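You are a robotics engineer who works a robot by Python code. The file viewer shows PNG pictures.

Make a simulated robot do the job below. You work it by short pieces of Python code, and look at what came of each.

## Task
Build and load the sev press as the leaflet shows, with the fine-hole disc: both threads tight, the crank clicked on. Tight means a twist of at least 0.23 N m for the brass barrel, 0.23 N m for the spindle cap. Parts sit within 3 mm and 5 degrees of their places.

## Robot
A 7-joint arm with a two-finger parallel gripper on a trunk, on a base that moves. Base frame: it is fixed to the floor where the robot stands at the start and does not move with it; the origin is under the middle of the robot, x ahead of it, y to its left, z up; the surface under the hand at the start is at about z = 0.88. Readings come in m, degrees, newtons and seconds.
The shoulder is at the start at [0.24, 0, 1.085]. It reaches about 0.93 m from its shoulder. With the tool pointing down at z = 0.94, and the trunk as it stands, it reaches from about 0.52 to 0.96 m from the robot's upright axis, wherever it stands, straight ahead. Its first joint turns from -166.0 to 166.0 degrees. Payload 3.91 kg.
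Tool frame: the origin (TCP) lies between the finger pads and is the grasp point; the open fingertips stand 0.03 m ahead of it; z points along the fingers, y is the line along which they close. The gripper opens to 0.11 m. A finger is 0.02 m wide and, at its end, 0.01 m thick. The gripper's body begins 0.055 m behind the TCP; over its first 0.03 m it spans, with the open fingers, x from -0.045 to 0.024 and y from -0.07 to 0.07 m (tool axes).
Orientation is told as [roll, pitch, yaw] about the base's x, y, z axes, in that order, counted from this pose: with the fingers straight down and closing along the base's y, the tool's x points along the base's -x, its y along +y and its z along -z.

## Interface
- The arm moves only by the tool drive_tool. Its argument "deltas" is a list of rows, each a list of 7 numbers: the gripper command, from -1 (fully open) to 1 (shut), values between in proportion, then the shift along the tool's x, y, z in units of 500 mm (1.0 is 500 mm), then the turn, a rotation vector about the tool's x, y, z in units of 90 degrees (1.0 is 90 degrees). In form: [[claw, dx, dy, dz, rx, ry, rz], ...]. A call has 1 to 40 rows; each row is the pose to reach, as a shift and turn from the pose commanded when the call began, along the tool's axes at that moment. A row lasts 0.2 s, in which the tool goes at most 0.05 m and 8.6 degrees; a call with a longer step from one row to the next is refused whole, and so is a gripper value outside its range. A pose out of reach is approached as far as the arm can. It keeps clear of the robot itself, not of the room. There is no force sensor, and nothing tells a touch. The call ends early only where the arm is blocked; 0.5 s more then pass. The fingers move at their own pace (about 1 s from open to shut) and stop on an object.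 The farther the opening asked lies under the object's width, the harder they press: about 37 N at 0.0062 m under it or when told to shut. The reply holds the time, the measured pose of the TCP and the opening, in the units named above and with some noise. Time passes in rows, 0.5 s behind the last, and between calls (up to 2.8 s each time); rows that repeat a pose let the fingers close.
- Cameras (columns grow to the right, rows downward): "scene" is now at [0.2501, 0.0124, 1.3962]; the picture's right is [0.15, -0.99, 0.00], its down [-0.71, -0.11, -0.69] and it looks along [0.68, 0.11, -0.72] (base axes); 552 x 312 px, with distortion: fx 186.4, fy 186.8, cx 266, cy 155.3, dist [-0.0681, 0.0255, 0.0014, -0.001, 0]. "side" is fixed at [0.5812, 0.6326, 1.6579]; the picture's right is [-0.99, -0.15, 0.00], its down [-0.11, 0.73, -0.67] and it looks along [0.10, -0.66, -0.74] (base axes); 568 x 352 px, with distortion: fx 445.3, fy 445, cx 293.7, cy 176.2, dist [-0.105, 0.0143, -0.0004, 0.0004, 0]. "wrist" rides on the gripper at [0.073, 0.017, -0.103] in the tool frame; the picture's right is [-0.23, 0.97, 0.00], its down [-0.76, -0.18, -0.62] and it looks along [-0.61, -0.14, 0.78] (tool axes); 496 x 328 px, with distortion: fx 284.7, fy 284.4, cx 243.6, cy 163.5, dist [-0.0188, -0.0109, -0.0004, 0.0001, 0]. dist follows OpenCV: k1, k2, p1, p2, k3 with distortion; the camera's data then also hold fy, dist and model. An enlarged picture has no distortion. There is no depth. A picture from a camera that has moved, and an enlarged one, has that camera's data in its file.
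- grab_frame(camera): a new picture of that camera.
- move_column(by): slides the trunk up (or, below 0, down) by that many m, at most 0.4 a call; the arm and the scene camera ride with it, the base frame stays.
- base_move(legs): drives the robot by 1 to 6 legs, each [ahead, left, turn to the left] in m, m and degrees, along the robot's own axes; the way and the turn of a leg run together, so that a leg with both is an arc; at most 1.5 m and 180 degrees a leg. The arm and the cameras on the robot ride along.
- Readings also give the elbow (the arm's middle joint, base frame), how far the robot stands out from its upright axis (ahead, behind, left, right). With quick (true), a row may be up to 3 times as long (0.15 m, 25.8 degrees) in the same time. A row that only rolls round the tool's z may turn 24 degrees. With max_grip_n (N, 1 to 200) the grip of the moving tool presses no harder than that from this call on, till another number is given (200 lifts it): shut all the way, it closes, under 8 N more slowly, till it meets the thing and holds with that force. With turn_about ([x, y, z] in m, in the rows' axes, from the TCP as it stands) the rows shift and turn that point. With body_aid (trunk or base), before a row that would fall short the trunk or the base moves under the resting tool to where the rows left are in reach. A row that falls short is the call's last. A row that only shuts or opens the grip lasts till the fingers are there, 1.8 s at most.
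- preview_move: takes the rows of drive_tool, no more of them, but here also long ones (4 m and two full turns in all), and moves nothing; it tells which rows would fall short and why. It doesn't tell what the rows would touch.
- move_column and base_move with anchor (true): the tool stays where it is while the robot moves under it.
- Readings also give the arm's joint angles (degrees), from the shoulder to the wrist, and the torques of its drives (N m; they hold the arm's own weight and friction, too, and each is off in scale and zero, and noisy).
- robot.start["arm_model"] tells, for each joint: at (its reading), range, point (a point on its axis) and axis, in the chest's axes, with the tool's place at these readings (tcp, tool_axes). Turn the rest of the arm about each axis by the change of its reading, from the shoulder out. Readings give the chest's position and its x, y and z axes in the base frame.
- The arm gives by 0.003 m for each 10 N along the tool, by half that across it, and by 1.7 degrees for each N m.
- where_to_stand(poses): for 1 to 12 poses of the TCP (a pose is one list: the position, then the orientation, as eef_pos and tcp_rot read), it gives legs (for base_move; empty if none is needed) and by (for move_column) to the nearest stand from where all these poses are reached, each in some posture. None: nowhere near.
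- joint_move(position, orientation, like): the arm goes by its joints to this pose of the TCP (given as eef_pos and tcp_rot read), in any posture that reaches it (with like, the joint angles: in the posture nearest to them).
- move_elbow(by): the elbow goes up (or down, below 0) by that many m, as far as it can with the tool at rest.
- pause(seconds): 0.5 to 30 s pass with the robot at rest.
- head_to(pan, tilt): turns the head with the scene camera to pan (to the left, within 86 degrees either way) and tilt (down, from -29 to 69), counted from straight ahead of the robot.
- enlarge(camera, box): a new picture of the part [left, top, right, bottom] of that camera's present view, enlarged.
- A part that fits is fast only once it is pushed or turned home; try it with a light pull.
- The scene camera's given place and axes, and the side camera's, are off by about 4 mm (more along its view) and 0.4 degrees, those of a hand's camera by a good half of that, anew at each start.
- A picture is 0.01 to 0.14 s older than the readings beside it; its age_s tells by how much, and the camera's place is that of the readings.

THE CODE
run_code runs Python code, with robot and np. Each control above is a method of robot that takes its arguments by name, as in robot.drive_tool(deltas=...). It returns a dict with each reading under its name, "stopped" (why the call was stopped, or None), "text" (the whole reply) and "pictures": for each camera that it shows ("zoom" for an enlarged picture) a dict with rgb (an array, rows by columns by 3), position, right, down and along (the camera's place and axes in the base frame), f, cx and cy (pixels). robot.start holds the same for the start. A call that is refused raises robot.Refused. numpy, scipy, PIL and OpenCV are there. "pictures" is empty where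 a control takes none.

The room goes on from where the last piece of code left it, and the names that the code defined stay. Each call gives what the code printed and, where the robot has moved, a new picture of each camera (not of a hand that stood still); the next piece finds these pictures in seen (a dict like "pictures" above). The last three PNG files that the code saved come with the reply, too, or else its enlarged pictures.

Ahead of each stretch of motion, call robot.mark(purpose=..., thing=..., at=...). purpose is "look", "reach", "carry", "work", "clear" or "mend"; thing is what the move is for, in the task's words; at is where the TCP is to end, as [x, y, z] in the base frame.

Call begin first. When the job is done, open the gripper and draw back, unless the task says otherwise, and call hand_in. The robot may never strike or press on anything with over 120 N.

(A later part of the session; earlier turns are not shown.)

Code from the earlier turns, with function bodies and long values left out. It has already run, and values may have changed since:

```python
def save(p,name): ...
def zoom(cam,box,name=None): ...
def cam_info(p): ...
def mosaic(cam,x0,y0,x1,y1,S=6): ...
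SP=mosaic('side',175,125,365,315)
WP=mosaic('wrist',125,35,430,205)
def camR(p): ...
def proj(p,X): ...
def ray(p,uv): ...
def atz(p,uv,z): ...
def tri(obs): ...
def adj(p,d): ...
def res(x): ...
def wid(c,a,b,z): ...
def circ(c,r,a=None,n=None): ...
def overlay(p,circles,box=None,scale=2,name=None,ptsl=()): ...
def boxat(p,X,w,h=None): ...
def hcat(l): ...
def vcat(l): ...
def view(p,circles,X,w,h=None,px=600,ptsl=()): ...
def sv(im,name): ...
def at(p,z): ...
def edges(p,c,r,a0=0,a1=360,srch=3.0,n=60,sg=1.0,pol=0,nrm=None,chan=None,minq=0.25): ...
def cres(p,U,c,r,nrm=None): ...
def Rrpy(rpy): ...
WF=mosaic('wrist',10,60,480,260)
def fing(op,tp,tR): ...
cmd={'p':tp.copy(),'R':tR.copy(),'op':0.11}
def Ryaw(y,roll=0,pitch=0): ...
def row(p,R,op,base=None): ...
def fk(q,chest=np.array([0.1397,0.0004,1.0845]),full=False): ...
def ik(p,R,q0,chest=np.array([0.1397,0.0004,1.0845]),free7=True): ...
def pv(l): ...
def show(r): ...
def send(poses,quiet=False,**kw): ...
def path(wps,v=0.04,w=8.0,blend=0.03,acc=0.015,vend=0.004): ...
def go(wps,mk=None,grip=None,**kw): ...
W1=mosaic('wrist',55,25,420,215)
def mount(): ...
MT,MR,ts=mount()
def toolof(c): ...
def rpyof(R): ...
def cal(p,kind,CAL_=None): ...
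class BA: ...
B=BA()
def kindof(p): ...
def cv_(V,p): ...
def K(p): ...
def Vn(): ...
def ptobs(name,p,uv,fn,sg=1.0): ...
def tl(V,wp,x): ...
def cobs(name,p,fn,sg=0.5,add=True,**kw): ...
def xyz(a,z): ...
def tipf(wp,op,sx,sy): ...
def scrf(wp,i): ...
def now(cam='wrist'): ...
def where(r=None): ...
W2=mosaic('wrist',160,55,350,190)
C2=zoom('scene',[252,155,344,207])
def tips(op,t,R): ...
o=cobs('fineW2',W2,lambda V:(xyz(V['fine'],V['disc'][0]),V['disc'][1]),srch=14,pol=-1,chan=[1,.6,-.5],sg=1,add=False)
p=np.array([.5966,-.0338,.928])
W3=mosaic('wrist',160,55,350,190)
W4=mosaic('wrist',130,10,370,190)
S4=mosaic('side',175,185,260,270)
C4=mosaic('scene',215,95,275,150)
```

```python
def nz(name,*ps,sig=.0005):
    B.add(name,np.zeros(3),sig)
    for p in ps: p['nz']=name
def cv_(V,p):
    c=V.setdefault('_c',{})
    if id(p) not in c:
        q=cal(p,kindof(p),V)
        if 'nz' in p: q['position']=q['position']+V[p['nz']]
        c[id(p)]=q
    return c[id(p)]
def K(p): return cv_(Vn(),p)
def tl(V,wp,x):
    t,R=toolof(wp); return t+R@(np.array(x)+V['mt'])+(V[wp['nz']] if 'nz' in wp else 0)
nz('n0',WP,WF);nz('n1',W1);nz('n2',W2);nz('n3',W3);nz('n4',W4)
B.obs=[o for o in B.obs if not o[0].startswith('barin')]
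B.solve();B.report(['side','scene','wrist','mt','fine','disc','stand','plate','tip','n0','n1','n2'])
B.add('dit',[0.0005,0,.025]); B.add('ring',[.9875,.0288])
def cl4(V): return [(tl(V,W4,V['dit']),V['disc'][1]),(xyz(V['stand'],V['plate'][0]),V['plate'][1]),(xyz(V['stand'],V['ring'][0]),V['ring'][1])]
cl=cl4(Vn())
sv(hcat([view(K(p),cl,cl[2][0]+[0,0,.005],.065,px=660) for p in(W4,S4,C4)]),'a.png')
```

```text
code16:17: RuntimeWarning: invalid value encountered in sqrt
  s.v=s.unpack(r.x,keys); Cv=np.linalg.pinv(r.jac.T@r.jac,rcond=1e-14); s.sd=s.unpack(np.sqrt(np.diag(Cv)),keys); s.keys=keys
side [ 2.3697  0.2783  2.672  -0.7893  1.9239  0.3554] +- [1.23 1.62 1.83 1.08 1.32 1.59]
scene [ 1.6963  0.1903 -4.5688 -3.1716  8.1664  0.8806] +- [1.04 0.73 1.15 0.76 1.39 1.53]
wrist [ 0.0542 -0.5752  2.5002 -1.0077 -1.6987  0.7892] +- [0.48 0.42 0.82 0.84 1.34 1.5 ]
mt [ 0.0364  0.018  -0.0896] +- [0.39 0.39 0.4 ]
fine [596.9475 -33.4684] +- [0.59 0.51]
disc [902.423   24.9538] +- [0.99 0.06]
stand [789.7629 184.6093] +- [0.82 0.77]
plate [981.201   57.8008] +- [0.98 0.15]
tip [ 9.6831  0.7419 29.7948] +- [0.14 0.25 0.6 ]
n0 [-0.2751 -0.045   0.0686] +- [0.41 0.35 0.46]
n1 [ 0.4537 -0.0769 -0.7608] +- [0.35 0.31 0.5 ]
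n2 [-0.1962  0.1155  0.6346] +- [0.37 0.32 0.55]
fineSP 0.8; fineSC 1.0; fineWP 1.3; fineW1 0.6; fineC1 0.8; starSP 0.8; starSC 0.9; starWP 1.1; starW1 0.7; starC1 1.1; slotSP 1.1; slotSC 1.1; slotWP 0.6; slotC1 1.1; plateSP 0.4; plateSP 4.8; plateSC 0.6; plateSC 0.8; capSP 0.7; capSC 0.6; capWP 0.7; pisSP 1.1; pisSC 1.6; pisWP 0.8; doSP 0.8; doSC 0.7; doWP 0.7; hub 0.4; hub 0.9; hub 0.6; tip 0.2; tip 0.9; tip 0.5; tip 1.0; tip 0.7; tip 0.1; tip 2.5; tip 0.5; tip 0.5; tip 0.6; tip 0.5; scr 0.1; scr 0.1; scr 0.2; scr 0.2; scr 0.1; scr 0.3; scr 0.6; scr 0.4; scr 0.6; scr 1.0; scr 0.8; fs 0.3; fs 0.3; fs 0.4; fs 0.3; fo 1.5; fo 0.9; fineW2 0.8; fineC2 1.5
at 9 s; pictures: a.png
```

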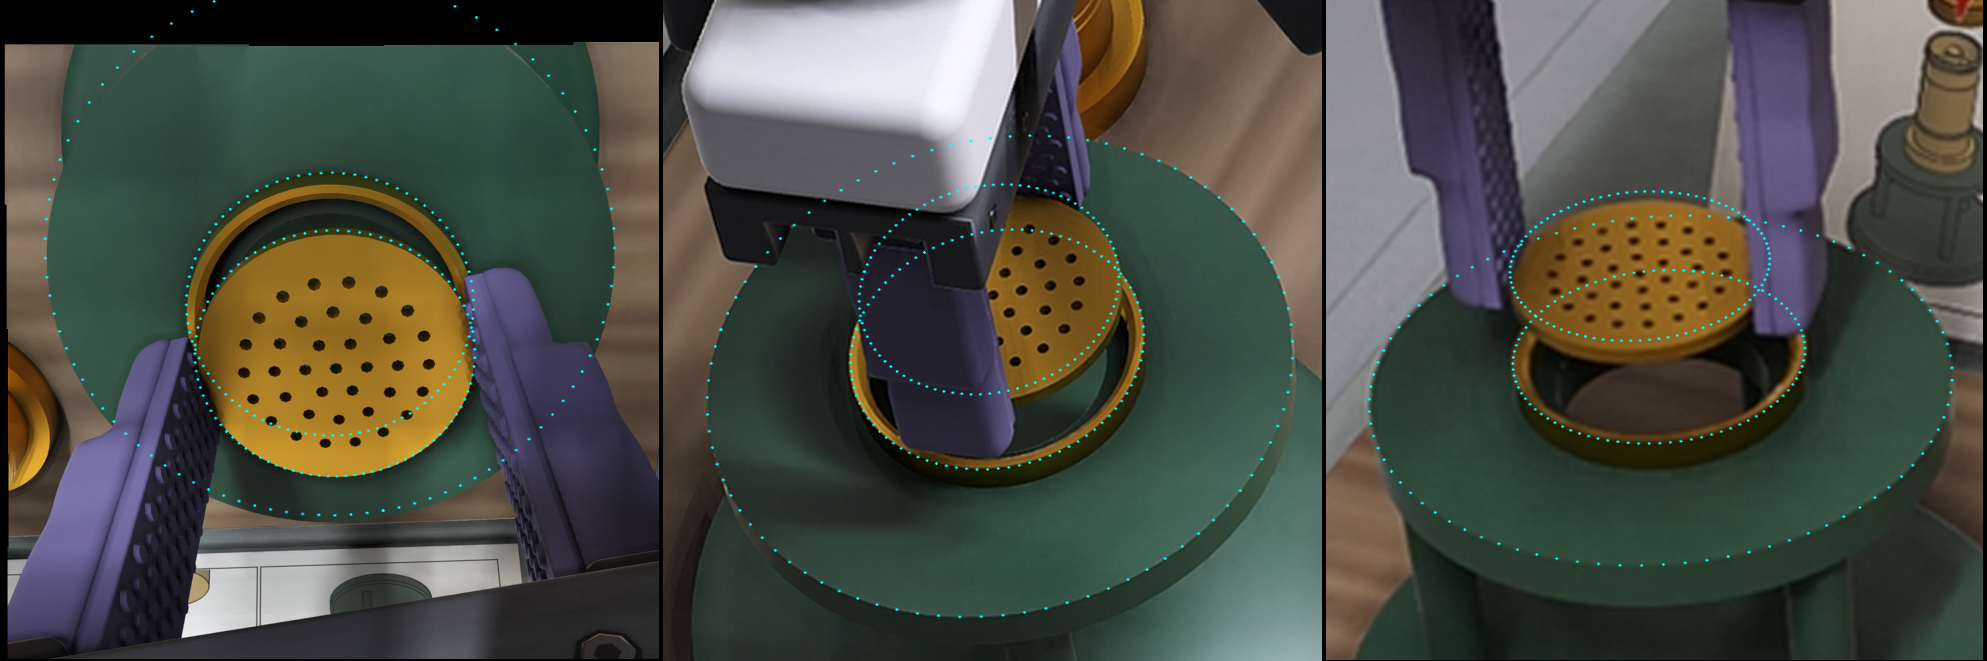

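```python
for k in('n0','n1','n2','n3','n4'): B.pr[k]=(np.zeros(3),np.ones(3)*.0008)
B.v['n4']=np.array([-.0008,0,-.0012])
Y=[1,.6,-.5]
dfn=lambda V:(tl(V,W4,V['dit']),V['disc'][1])
pfn=lambda V:(xyz(V['stand'],V['plate'][0]),V['plate'][1])
rfn=lambda V:(xyz(V['stand'],V['ring'][0]),V['ring'][1])
B.v['dit']=np.array([.0005,0,.0255])
new=[]
new+=[cobs('dW',W4,dfn,srch=9,pol=-1,chan=Y,a0=a,a1=b,sg=1,n=30) for a,b in((-50,50),(110,250))]
new+=[cobs('dS',S4,dfn,srch=4,pol=-1,chan=Y,a0=20,a1=130,sg=.5,n=30)]
new+=[cobs('dC',C4,dfn,srch=4,pol=-1,chan=Y,a0=120,a1=220,sg=.5,n=30)]
new+=[cobs('pW',W4,pfn,srch=14,a0=a,a1=b,sg=1.2,n=30) for a,b in((62,95),(-100,-65),(155,200))]
new+=[cobs('rW',W4,rfn,srch=22,pol=-1,chan=Y,a0=-60,a1=60,sg=1,n=30)]
new+=[cobs('rS',SP,rfn,srch=4,pol=-1,chan=Y,sg=.5,n=60)]
new+=[cobs('rC',C4,rfn,srch=3,pol=-1,chan=Y,a0=-80,a1=80,sg=.5,n=30)]
new+=[cobs('pC',C4,pfn,srch=4,a0=a,a1=b,sg=.5,n=30) for a,b in((-60,60),(90,130),(-130,-90))]
for i,u,v in [(0,430,17),(1,352,11)]: ptobs('scr',C4,(u/2,v/2),scrf(W4,i),1.)
B.add('op4',[.0488],.001)
for sx,sy,u,v in [(1,1,223,265),(1,-1,388,281)]: ptobs('tip',C4,(u/2,v/2),tipf(W4,'op4',sx,sy),1.2)
B.solve();B.report(['side','scene','wrist','mt','disc','stand','plate','ring','barrel','cap','tip','n0','n1','n2','n4','dit'])
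cl=cl4(Vn()); print(cl[0][0]-cl[2][0])
def allpts(p,new): 
    l=[o[3] for o in new if o and o[2] is p]; return np.concatenate(l) if l else ()
sv(hcat([view(K(p),cl,cl[2][0]+[0,0,.005],.065,px=660,ptsl=allpts(p,new)) for p in(W4,S4,C4)]),'a.png')
```

```text
side [ 3.5553  0.5626  4.2056 -0.1074  3.5261  0.3389] +- [1.2  1.57 1.96 0.97 1.19 1.48]
scene [ 2.4957  0.739  -2.6811 -3.8143 11.2539 -0.3439] +- [1.13 0.8  1.31 0.7  1.19 1.42]
wrist [-0.3532 -0.4111  2.3079 -0.0468  1.5839  1.6295] +- [0.48 0.41 0.8  0.78 1.15 1.42]
mt [ 0.0682  0.0032 -0.0638] +- [0.39 0.39 0.4 ]
disc [902.1997  25.0043] +- [1.   0.06]
stand [790.4454 184.4675] +- [0.82 0.69]
plate [980.657  57.811] +- [0.97 0.15]
ring [987.5618  28.9063] +- [0.97 0.09]
barrel [38780.0882  5783.0171] +- [nan nan]
cap [819.8533 -69.4528] +- [0.89 0.73]
tip [ 9.6734  0.7762 29.8555] +- [0.14 0.23 0.59]
n0 [0.4494 0.1663 0.9397] +- [0.54 0.46 0.72]
n1 [ 0.5046 -0.287  -0.6808] +- [0.48 0.45 0.6 ]
n2 [-0.3949 -0.1062  0.8506] +- [0.49 0.45 0.64]
n4 [-0.9106  0.1702 -1.2992] +- [0.68 0.57 0.62]
dit [-0.2496 -0.223  26.0313] +- [0.22 0.1  0.68]
fineSP 1.1; fineSC 1.2; fineWP 1.2; fineW1 1.1; fineC1 0.8; starSP 1.0; starSC 1.0; starWP 1.1; starW1 0.8; starC1 1.1; slotSP 1.3; slotSC 1.2; slotWP 0.7; slotC1 1.4; plateSP 1.7; plateSP 5.4; plateSC 0.7; plateSC 0.5; capSP 0.7; capSC 0.6; capWP 0.7; pisSP 1.1; pisSC 1.6; pisWP 0.7; doSP 0.8; doSC 0.7; doWP 0.7; hub 0.2; hub 0.9; hub 0.5; tip 0.2; tip 0.8; tip 0.4; tip 1.0; tip 0.7; tip 0.4; tip 2.6; tip 0.3; tip 1.0; tip 0.5; tip 0.6; scr 0.1; scr 0.1; scr 0.2; scr 0.3; scr 0.1; scr 0.3; scr 0.6; scr 0.4; scr 0.6; scr 0.9; scr 0.8; fs 0.2; fs 0.2; fs 0.4; fs 0.3; fo 2.3; fo 1.0; fineW2 0.8; fineC2 1.2; dW 10.8; dW 3.4; dS 4.9; dC 1.2; pW 0.9; pW 1.1; pW 6.7; rW 1.8; rS 2.0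; rC 1.9; pC 0.4; pC 4.9; pC 0.6; scr 0.3; scr 0.3; tip 0.4; tip 0.6
[-0.0024  0.0014  0.0196]
at 9 s; pictures: a.png
```

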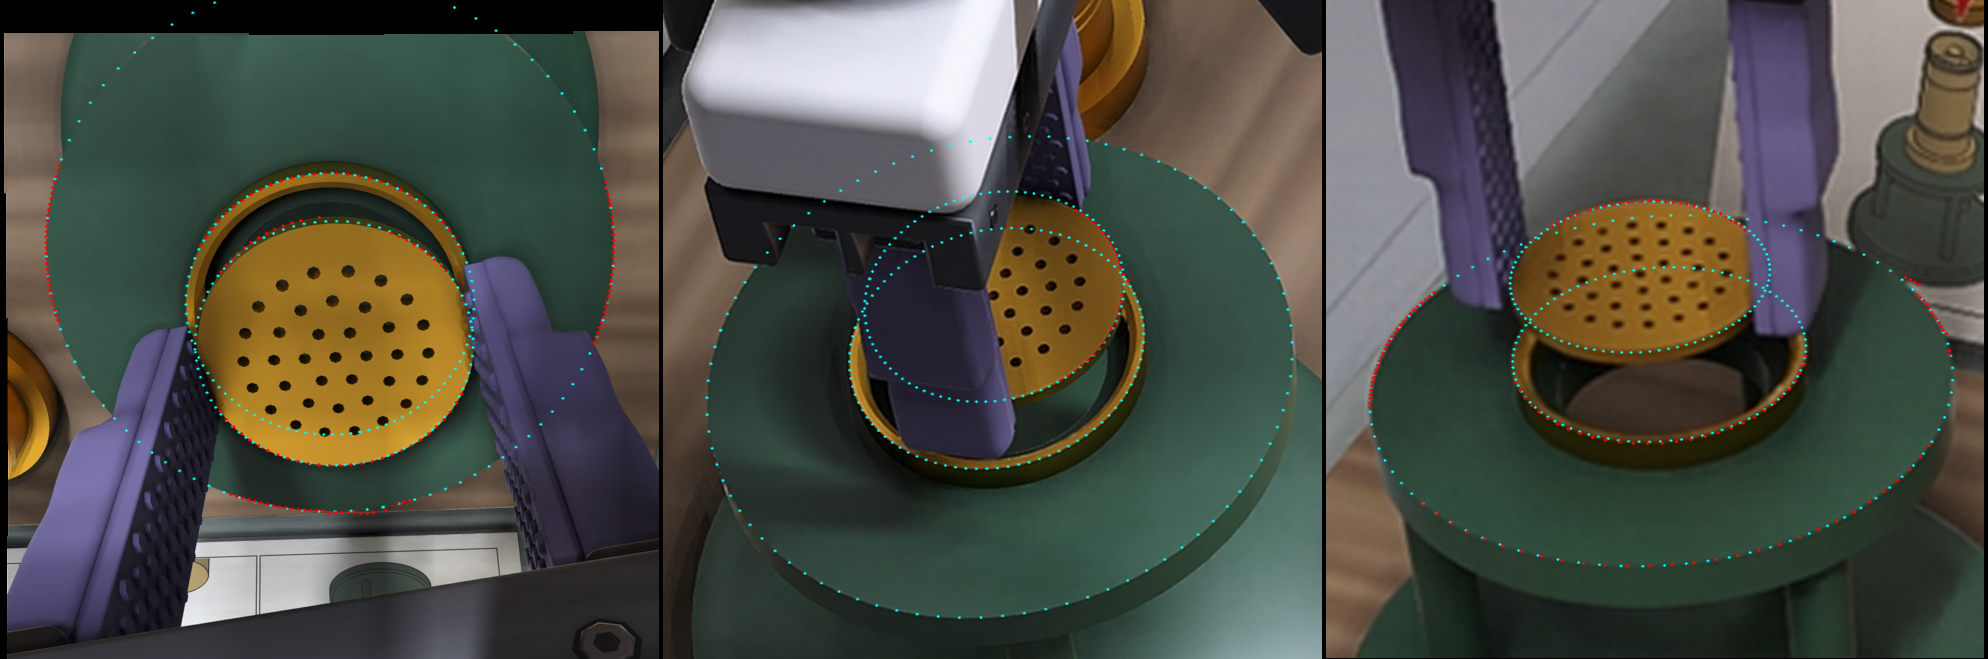

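```python
V=Vn(); B.obs=[o for o in B.obs if np.sqrt(np.sum(np.square(o[1](V))))<4.5]
B.v.pop('barrel');B.v.pop('bar_in')
B.solve();B.report(['stand','plate','ring','n4','dit'],obs=False)
cl=cl4(Vn()); d=cl[0][0]-cl[2][0]; print(d, 'tool',tl(Vn(),W4,[0,0,0]))
tgt=cmd['p']+[-d[0]*.8,-d[1]*.8,-.0140]
r=go([(tgt,[0,0,0],.04)],('carry','fine-hole disc'),v=.008,acc=.004,vend=.001)
t,R=where()
W5=mosaic('wrist',130,10,370,190); S5=zoom('side',[172,200,267,259]); C5=zoom('scene',[200,95,292,147])
nz('n5',W5,sig=.0008)
def cl5(V): return [(tl(V,W5,V['dit']),V['disc'][1]),pfn(V),rfn(V)]
cl=cl5(Vn())
sv(hcat([view(K(p),cl,cl[2][0]+[0,0,.005],.045,px=660) for p in(W5,S5,C5)]),'a.png')
```

```text
stand [790.6153 184.538 ] +- [0.82 0.69]
plate [981.298   57.8316] +- [0.94 0.15]
ring [988.0261  28.967 ] +- [0.95 0.09]
n4 [-0.9654  0.1965 -0.6227] +- [0.68 0.57 0.56]
dit [-0.4108 -0.0102 25.9606] +- [0.4  0.12 0.78]
[-0.0024  0.0015  0.0199] tool [0.7877 0.1861 1.0339]
t 10.6 pos [0.7934, 0.1837, 1.02] rot [0.0, 0.0, 0.0] op 0.0488 stopped None
  q [22.8, 105.6, -87.1, 79.7, -75.1, 95.4, -122.1] tq [-0.11, 17.43, 8.53, -1.93, 0.07, 0.01, 0.15] chest [0.1402, -0.0, 1.0839]
  cmd [0.7913 0.1826 1.02  ] err mm [2.0545 1.1339 0.    ]
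tool [0.7928 0.1822 1.0191] [-0.09 -0.08 -0.03] err mm [ 1.4713 -0.3208 -0.876 ]
at 11 s; pictures: scene, wrist, side, a.png
```

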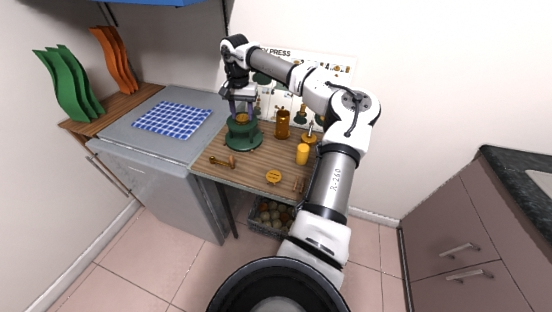

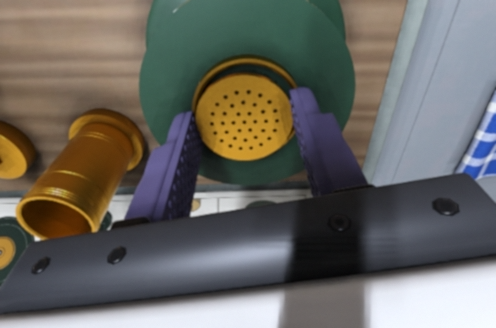

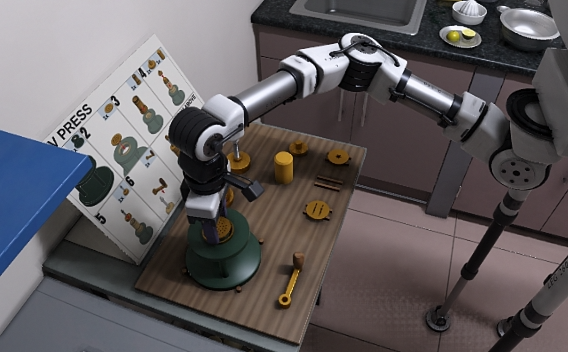

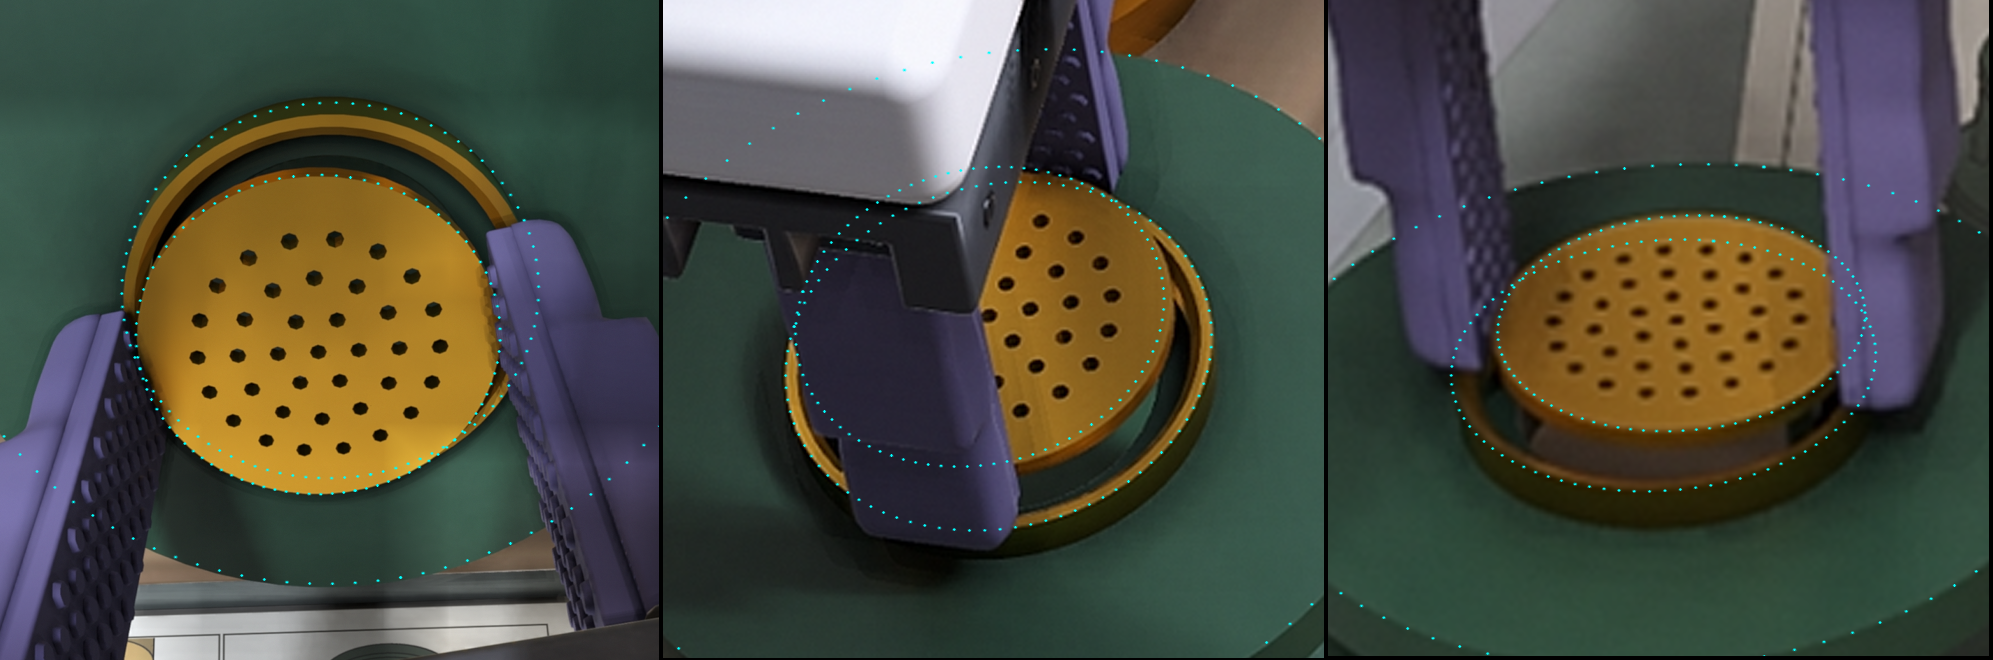

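```python
dfn5=lambda V:(tl(V,W5,V['dit']),V['disc'][1])
B.v['n5']=np.array([-.001,0,-.0008])
new=[cobs('dW5',W5,dfn5,srch=6,pol=-1,chan=Y,a0=a,a1=b,sg=1,n=30) for a,b in((-50,50),(120,230))]
new+=[cobs('dS5',S5,dfn5,srch=3,pol=-1,chan=Y,a0=20,a1=130,sg=.7,n=30)]
new+=[cobs('dC5',C5,dfn5,srch=3,pol=-1,chan=Y,a0=120,a1=220,sg=.5,n=30)]
new+=[cobs('pW5',W5,pfn,srch=14,a0=a,a1=b,sg=1.2,n=30) for a,b in((68,95),(-95,-68),(160,195))]
new+=[cobs('rW5',W5,rfn,srch=14,pol=-1,chan=Y,a0=-60,a1=60,sg=1,n=30)]
new+=[cobs('rS5',S5,rfn,srch=3,pol=-1,chan=Y,sg=.5,a0=25,a1=110,n=30)]
new+=[cobs('rC5',C5,rfn,srch=3,pol=-1,chan=Y,a0=-70,a1=60,sg=.5,n=30)]
B.solve();B.report(['side','scene','wrist','mt','disc','stand','plate','ring','tip','n0','n1','n2','n4','n5','dit'])
cl=cl5(Vn()); print(cl[0][0]-cl[2][0],tl(Vn(),W5,[0,0,0]))
sv(hcat([view(K(p),cl,cl[2][0]+[0,0,.005],.045,px=660,ptsl=allpts(p,new)) for p in(W5,S5,C5)]),'a.png')
MT_,MR_,ts=mount(); print(ts,MT_,MT)
```

```text
side [ 3.1816  1.6513  4.7075 -0.4697  1.4912 -0.5503] +- [1.15 1.35 1.79 0.99 1.15 1.44]
scene [ 1.5237  0.4521 -3.9256 -3.2346  8.0134 -0.4563] +- [1.07 0.8  1.2  0.68 1.13 1.36]
wrist [ 0.25   -0.4789  2.3312 -0.9549 -2.1994  1.9234] +- [0.46 0.41 0.79 0.74 1.08 1.37]
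mt [ 0.0333 -0.0016 -0.0696] +- [0.39 0.39 0.4 ]
disc [902.067   25.0123] +- [0.93 0.05]
stand [791.1506 184.4553] +- [0.72 0.62]
plate [980.9825  57.9414] +- [0.9  0.13]
ring [987.7192  29.0459] +- [0.9  0.08]
tip [ 9.6939  0.8335 29.8417] +- [0.14 0.23 0.59]
n0 [ 0.0285 -0.1073  0.4712] +- [0.52 0.45 0.58]
n1 [ 1.0054 -0.3763 -0.9546] +- [0.46 0.43 0.49]
n2 [ 0.3262 -0.1659  0.4402] +- [0.48 0.43 0.53]
n4 [-0.4934  0.1457 -0.8091] +- [0.56 0.47 0.48]
n5 [-1.1467  0.4289  0.6178] +- [0.56 0.47 0.47]
dit [-0.6008 -0.0501 26.1756] +- [0.22 0.09 0.68]
fineSP 0.7; fineSC 1.0; fineWP 1.3; fineW1 0.7; fineC1 0.8; starSP 0.8; starSC 0.9; starWP 1.1; starW1 0.6; starC1 1.1; slotSP 0.9; slotSC 0.9; slotWP 0.6; slotC1 1.1; plateSP 0.5; plateSC 0.5; plateSC 0.6; capSP 0.7; capSC 0.8; capWP 0.8; pisSP 1.1; pisSC 1.6; pisWP 0.8; doSP 0.8; doSC 0.6; doWP 0.7; hub 0.2; hub 1.1; hub 0.5; tip 0.4; tip 0.9; tip 0.4; tip 0.8; tip 0.8; tip 0.3; tip 2.8; tip 0.6; tip 0.6; tip 0.6; tip 0.4; scr 0.2; scr 0.1; scr 0.1; scr 0.2; scr 0.1; scr 0.5; scr 0.7; scr 0.2; scr 0.6; scr 0.9; scr 0.8; fs 0.4; fs 0.4; fs 0.4; fs 0.2; fo 1.5; fo 1.0; fineW2 0.6; fineC2 1.4; dW 0.6; dC 1.1; pW 0.6; pW 0.9; rW 0.8; rS 1.0; rC 1.0; pC 0.6; pC 0.8; scr 0.5; scr 0.6; tip 0.3; tip 0.6; dW5 5.0; dW5 2.2; dS5 3.4; dC5 2.2; pW5 0.7; pW5 0.8; pW5 15.7; rW5 0.9; rS5 0.4; rC5 0.8
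[ 0.0011 -0.0019  0.0059] [0.7916 0.1827 1.0198]
[[ 0.072   0.0166 -0.104 ]
 [ 0.0729  0.0169 -0.1049]
 [ 0.0722  0.0174 -0.1033]
 [ 0.0729  0.0157 -0.1038]
 [ 0.072   0.0162 -0.1053]
 [ 0.0732  0.0155 -0.1034]] [ 0.0726  0.0164 -0.1041] [ 0.0725  0.0168 -0.1044]
at 11 s; pictures: a.png
```

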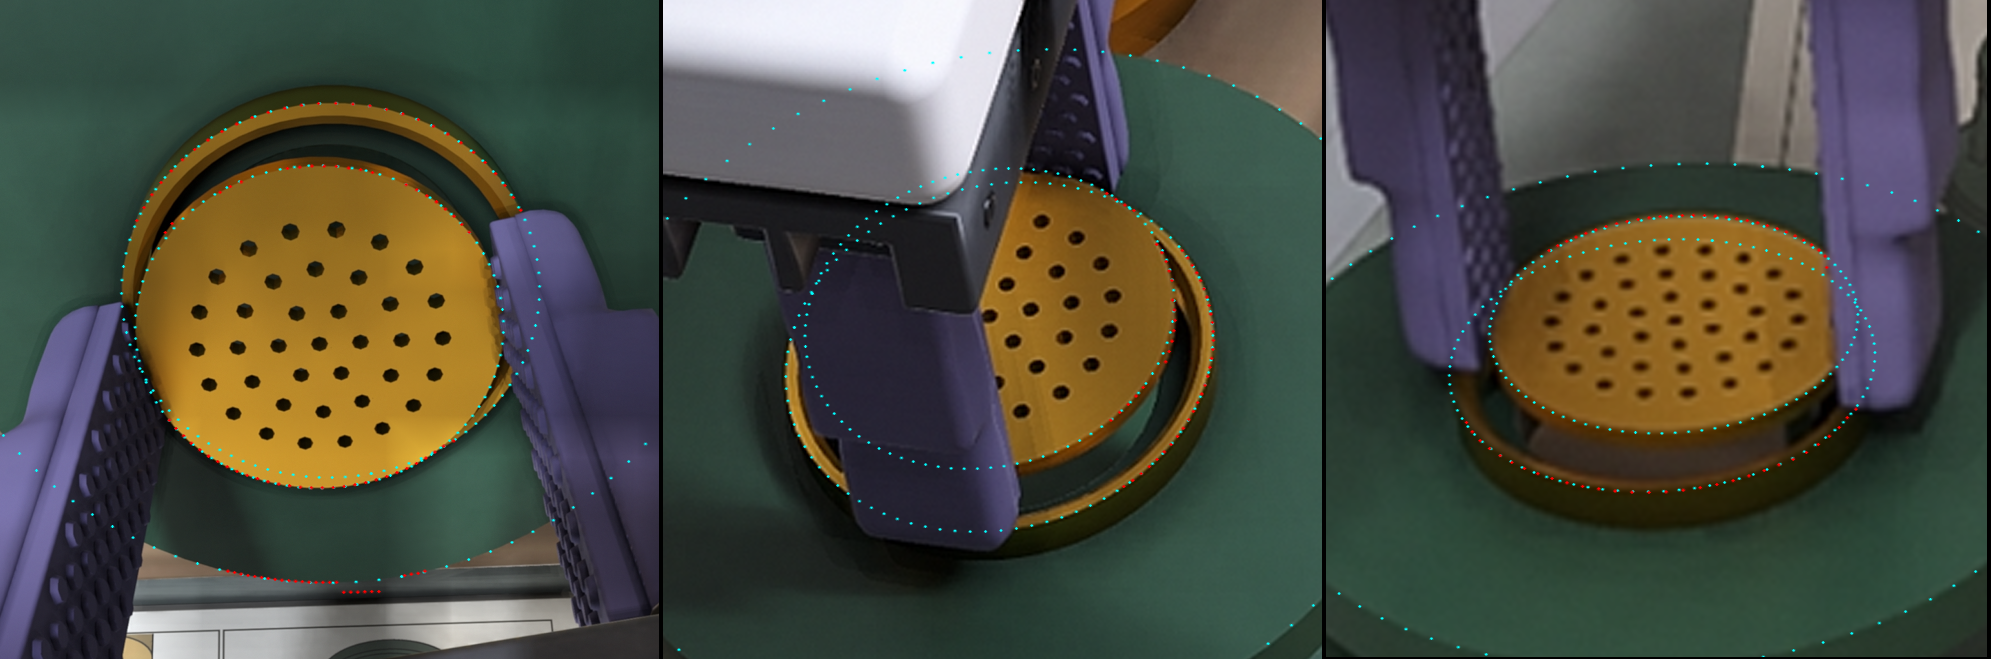

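```python
V=Vn(); B.obs=[o for o in B.obs if np.sqrt(np.sum(np.square(o[1](V))))<4.5]
p=np.array([.7903,.1845,1.0186])
robot.mark(purpose='carry',thing='fine-hole disc',at=list(p))
send([((p+cmd['p'])/2,Ryaw(0),.04),(p,Ryaw(0),.04),(p,Ryaw(0),.04)])
robot.mark(purpose='clear',thing='fine-hole disc',at=list(p))
r=send([(p,Ryaw(0),.060)])
t,R=where()
W6=mosaic('wrist',130,10,370,190); S6=zoom('side',[172,200,267,259]); C6=zoom('scene',[200,95,292,147])
cl=[(xyz(B.v['stand'],B.v['plate'][0]+.003),.025),rfn(Vn())]
sv(hcat([view(K(p_),cl,cl[1][0],.045,px=660) for p_ in(W6,S6,C6)]),'a.png')
```

```text
t 11.3 pos [0.7924, 0.1855, 1.0195] rot [-0.1, 0.0, 0.0] op 0.0488 stopped None
  q [22.6, 105.5, -87.2, 79.6, -75.2, 95.4, -121.9] tq [-0.24, 17.3, 8.63, -2.39, 0.05, 0.0, 0.17] chest [0.1401, -0.0, 1.0839]
  cmd [0.7903 0.1845 1.0186] err mm [2.1 1.  0.9]
t 12.3 pos [0.7924, 0.1855, 1.0195] rot [0.0, 0.0, 0.0] op 0.0596 stopped None
  q [22.6, 105.5, -87.2, 79.6, -75.2, 95.4, -121.9] tq [-0.13, 17.78, 8.48, -2.0, 0.07, 0.05, 0.17] chest [0.1401, -0.0, 1.0839]
  cmd [0.7903 0.1845 1.0186] err mm [2.1 1.  0.9]
tool [0.7925 0.1845 1.0191] [-0.18 -0.04 -0.07] err mm [2.2346 0.0216 0.5034]
at 12 s; pictures: scene, wrist, side, a.png
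```

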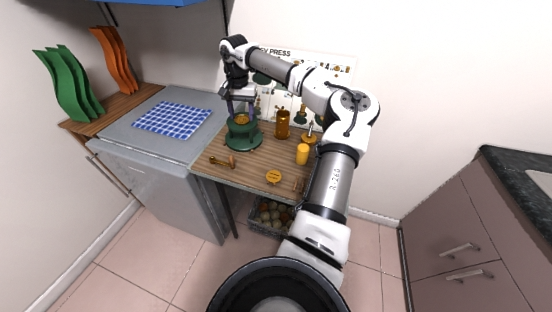

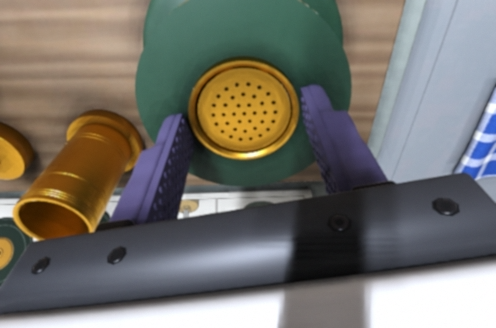

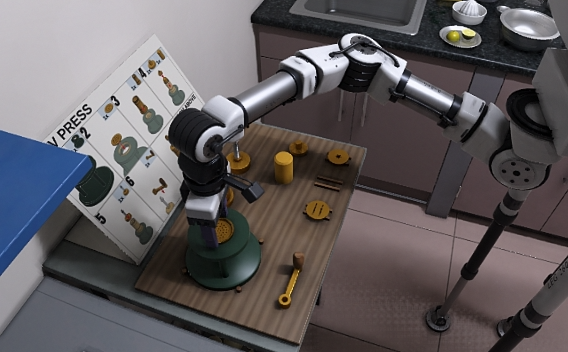

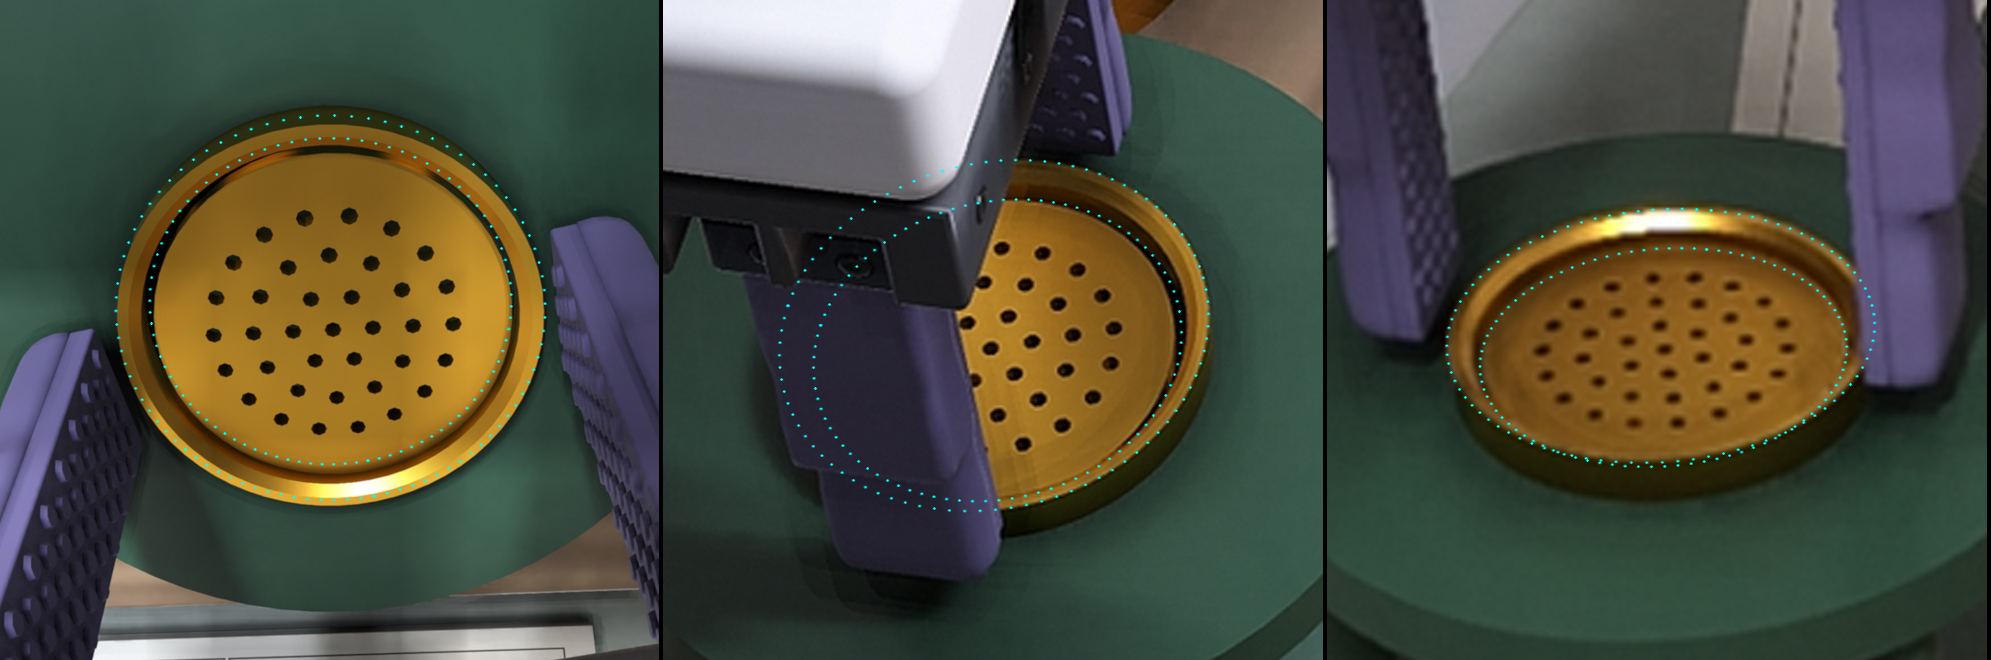

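```python
W6b=mosaic('wrist',5,100,160,245); nz('n6',W6,W6b,sig=.0008); B.v['n6']=B.v['n5'].copy()
cobs('rW6',W6,rfn,srch=10,pol=-1,chan=Y,sg=1,n=60)
B.add('barrel',[.8378,.0390]);B.add('btop',[.9950,.0255]);B.add('bcol',[.9035,.0335]);B.add('bin',[.9955,.023])
B.solve(['n6'])
def bcl(V): return [(xyz(V['barrel'],V[k][0]),V[k][1]) for k in('btop','bcol','bin')]+[(xyz(V['barrel'],.893),V['bcol'][1])]
cl=bcl(Vn())
sv(hcat([view(K(p_),cl,xyz(B.v['barrel'],.95),.065,.08,px=660) for p_ in(W6b,SP,C4)]),'a.png'); print(B.v['n6'],tl(Vn(),W6,[0,0,0]))
```

```text
[-0.001   0.0003 -0.0001] [0.7915 0.1848 1.0191]
at 12 s; pictures: a.png
```

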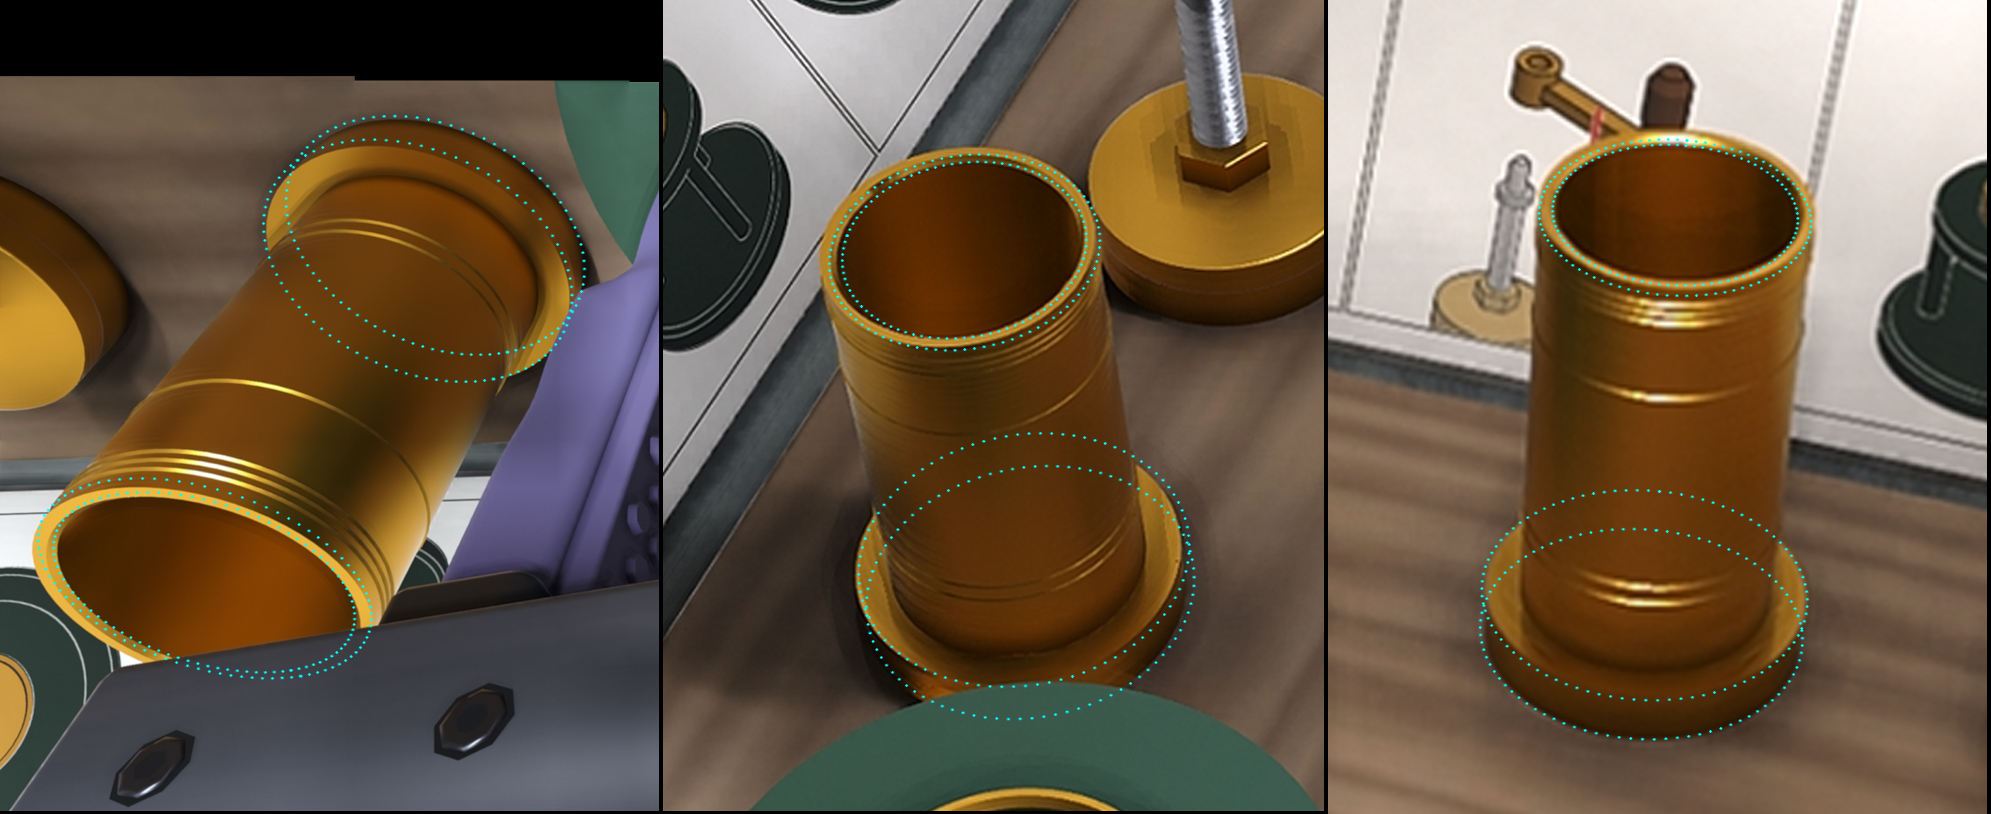

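```python
B.v['barrel']=np.array([.8386,.0388]);B.v['bin'][0]=.9966;B.v['btop'][0]=.9966;B.v['bcol']=np.array([.9040,.033])
B.pr['bin']=(np.array([.9966,.023]),np.array([.01,.01]))
bf=lambda k:(lambda V:(xyz(V['barrel'],V['bin'][0] if k=='btop' else V[k][0]),V[k][1]))
new=[cobs('binW',W6b,bf('bin'),srch=10,pol=1,chan=[1,1,0],a0=-150,a1=80,sg=1.2),cobs('binS',SP,bf('bin'),srch=4,pol=1,chan=[1,1,0],sg=.6),cobs('binC',C4,bf('bin'),srch=3,pol=1,chan=[1,1,0],sg=.6),
 cobs('btW',W6b,bf('btop'),srch=10,pol=-1,chan=Y,a0=-60,a1=60,sg=1.2),cobs('btS',SP,bf('btop'),srch=4,pol=-1,chan=Y,a0=100,a1=260,sg=.6),
 cobs('bcS',SP,bf('bcol'),srch=4,pol=-1,chan=Y,a0=-110,a1=120,sg=.8),cobs('bcW',WP,bf('bcol'),srch=4,pol=-1,chan=Y,a0=-110,a1=110,sg=.8)]
B.pr['btop']=(np.array([.9966,.0255]),np.array([.01,.01]))
B.solve();B.report(['stand','plate','ring','barrel','bin','btop','bcol','n4','n5','n6','cap','captop','dough','dotop','piston','pistop','hub'],obs=False)
V=Vn();print([(o[0],round(float(np.linalg.norm(o[1](V))),1)) for o in new])
cl=[bf(k)(V) for k in('bin','btop','bcol')]+[(xyz(V['barrel'],.8935),V['bcol'][1])]
sv(hcat([view(K(p_),cl,xyz(B.v['barrel'],.95),.065,.08,px=660,ptsl=allpts(p_,new)) for p_ in(W6b,SP,C4)]),'a.png')
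for y in (15,25,30): pv([([.79,.184,1.05],0),([.8386,.039,1.05],y),([.8386,.039,.99],y),([.8386,.039,1.12],y),([.79,.184,1.1],y),([.79,.184,1.08],45)])
```

```text
stand [791.2778 184.4725] +- [0.64 0.57]
plate [981.1909  57.9182] +- [0.86 0.12]
ring [987.9162  28.9966] +- [0.86 0.07]
barrel [839.183   38.5699] +- [0.68 0.6 ]
bin [995.8639  23.6294] +- [0.87 0.09]
btop [996.6     25.9152] +- [10.   0.1]
bcol [903.1034  33.0473] +- [0.96 0.12]
n4 [-0.2437  0.1258 -0.7473] +- [0.46 0.41 0.43]
n5 [-0.8822  0.4166  0.6859] +- [0.46 0.41 0.43]
n6 [-0.6555  0.2237 -0.277 ] +- [0.47 0.41 0.43]
cap [820.6563 -69.6503] +- [0.72 0.67]
captop [909.038   29.8385] +- [0.94 0.09]
dough [705.6183 -43.2314] +- [0.63 0.59]
dotop [959.1904  20.5119] +- [0.88 0.08]
piston [ 685.0868 -141.6609] +- [0.69 0.72]
pistop [901.1218  22.2783] +- [0.94 0.08]
hub [654.1703 265.4452 909.0154] +- [0.67 0.65 0.98]
[('binW', 2.3), ('binS', 7.0), ('binC', 3.9), ('btW', 1.3), ('btS', 2.6), ('bcS', 0.6), ('bcW', 0.6)]
every row is in reach
every row is in reach
every row is in reach
at 12 s; pictures: scene, wrist, side, a.png
```

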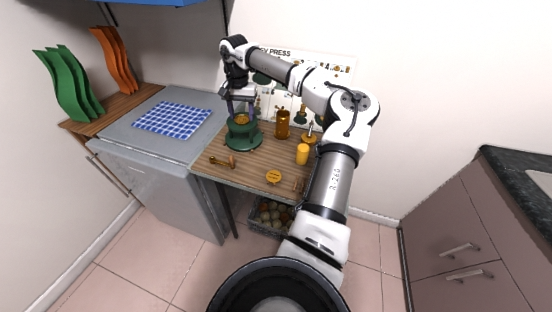

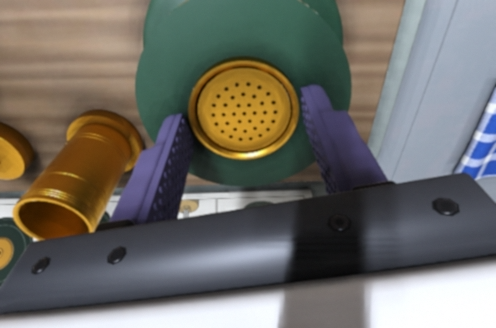

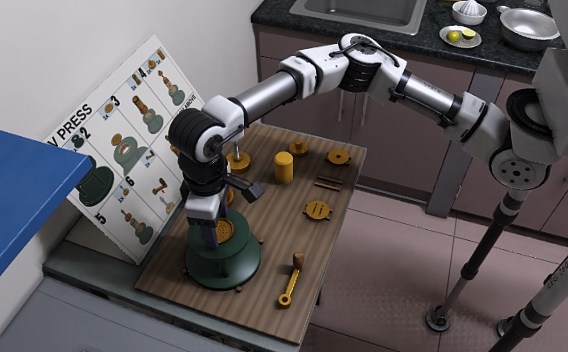

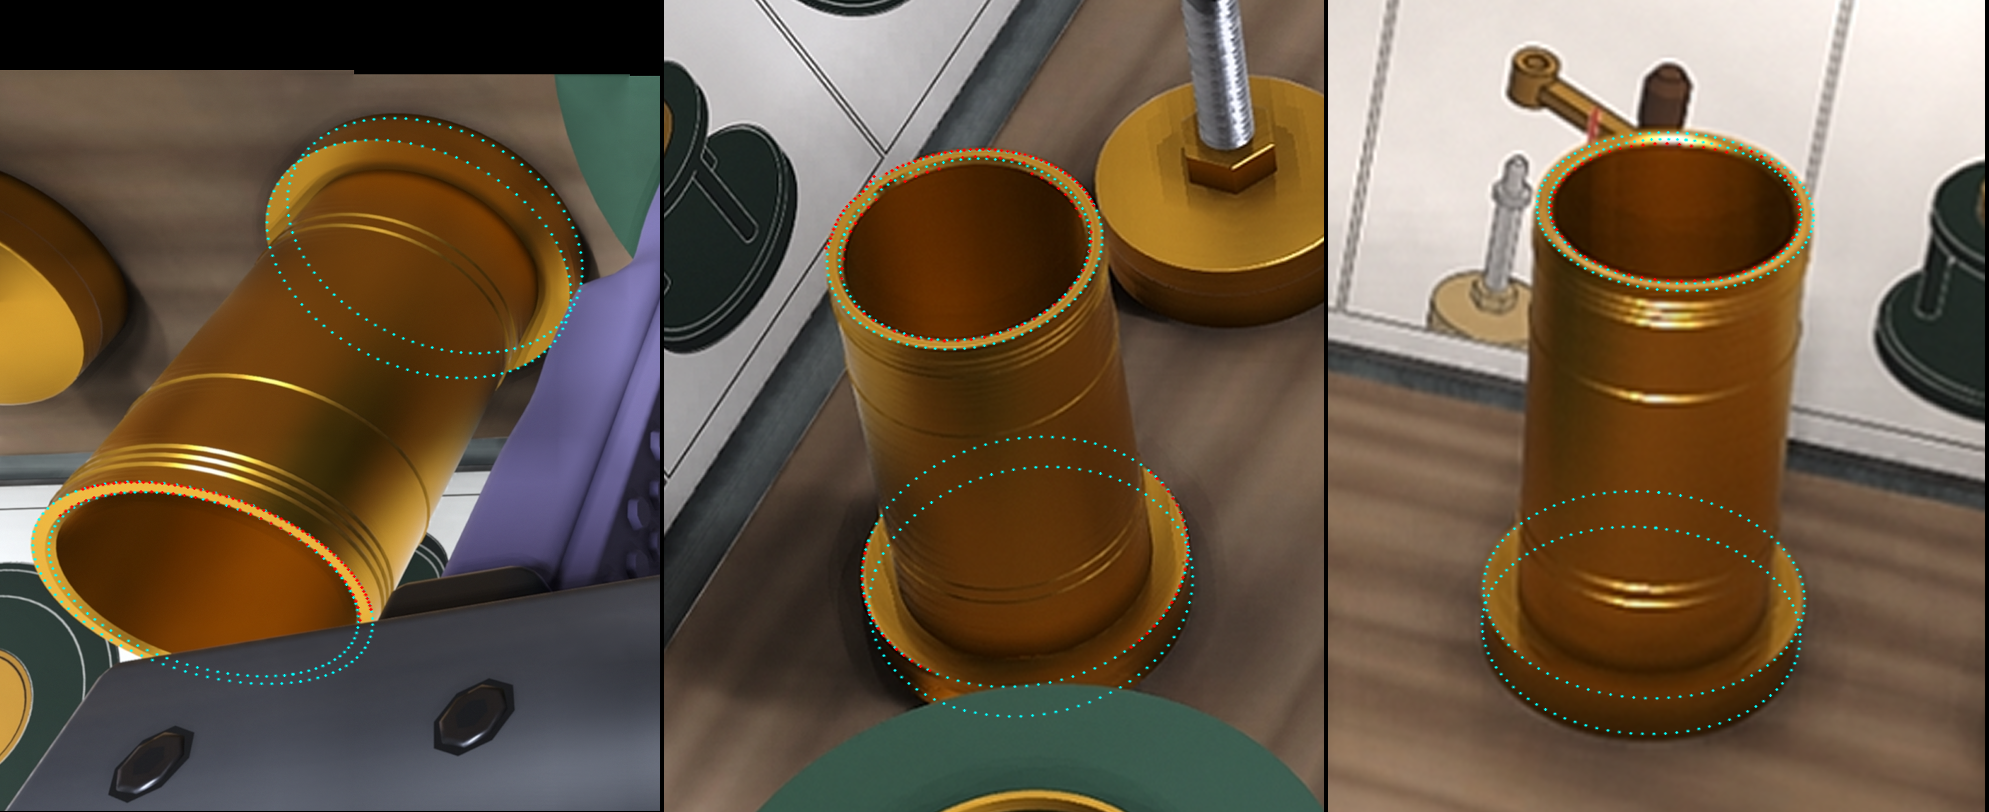

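```python
B.obs=[o for o in B.obs if o[0] not in('binS','binC','binW')]
B.pr['bin']=(np.array([.996,.0236]),np.array([.001,.001]))
bx,by=.8390,.0386
r=go([([.7903,.1845,1.055],[0,0,3],.068),([bx,by,1.06],[0,0,22],.076),([bx,by,.986],[0,0,22],.076)],('reach','brass barrel'),blend=.025)
t,R=where()
W7=mosaic('wrist',130,10,370,215); nz('n7',W7,sig=.0008)
V=Vn();cl=[bf(k)(V) for k in('bin','btop','bcol')]
overlay(K(W7),cl,None,.8,'a.png')
```

```text
t 14.9 pos [0.8397, 0.0382, 0.9862] rot [0.0, 0.0, 21.9] op 0.0756 stopped None
  q [35.0, 100.4, -86.7, 76.1, -80.7, 95.5, -160.1] tq [-0.11, 18.3, 8.71, -1.15, 0.13, 0.12, 0.1] chest [0.1401, -0.0, 1.0839]
  cmd [0.839  0.0386 0.986 ] err mm [ 0.7 -0.4  0.2]
tool [0.8389 0.038  0.9849] [-0.06 -0.02 21.76] err mm [-0.0945 -0.5801 -1.0576]
at 15 s; pictures: scene, wrist, side, a.png
```

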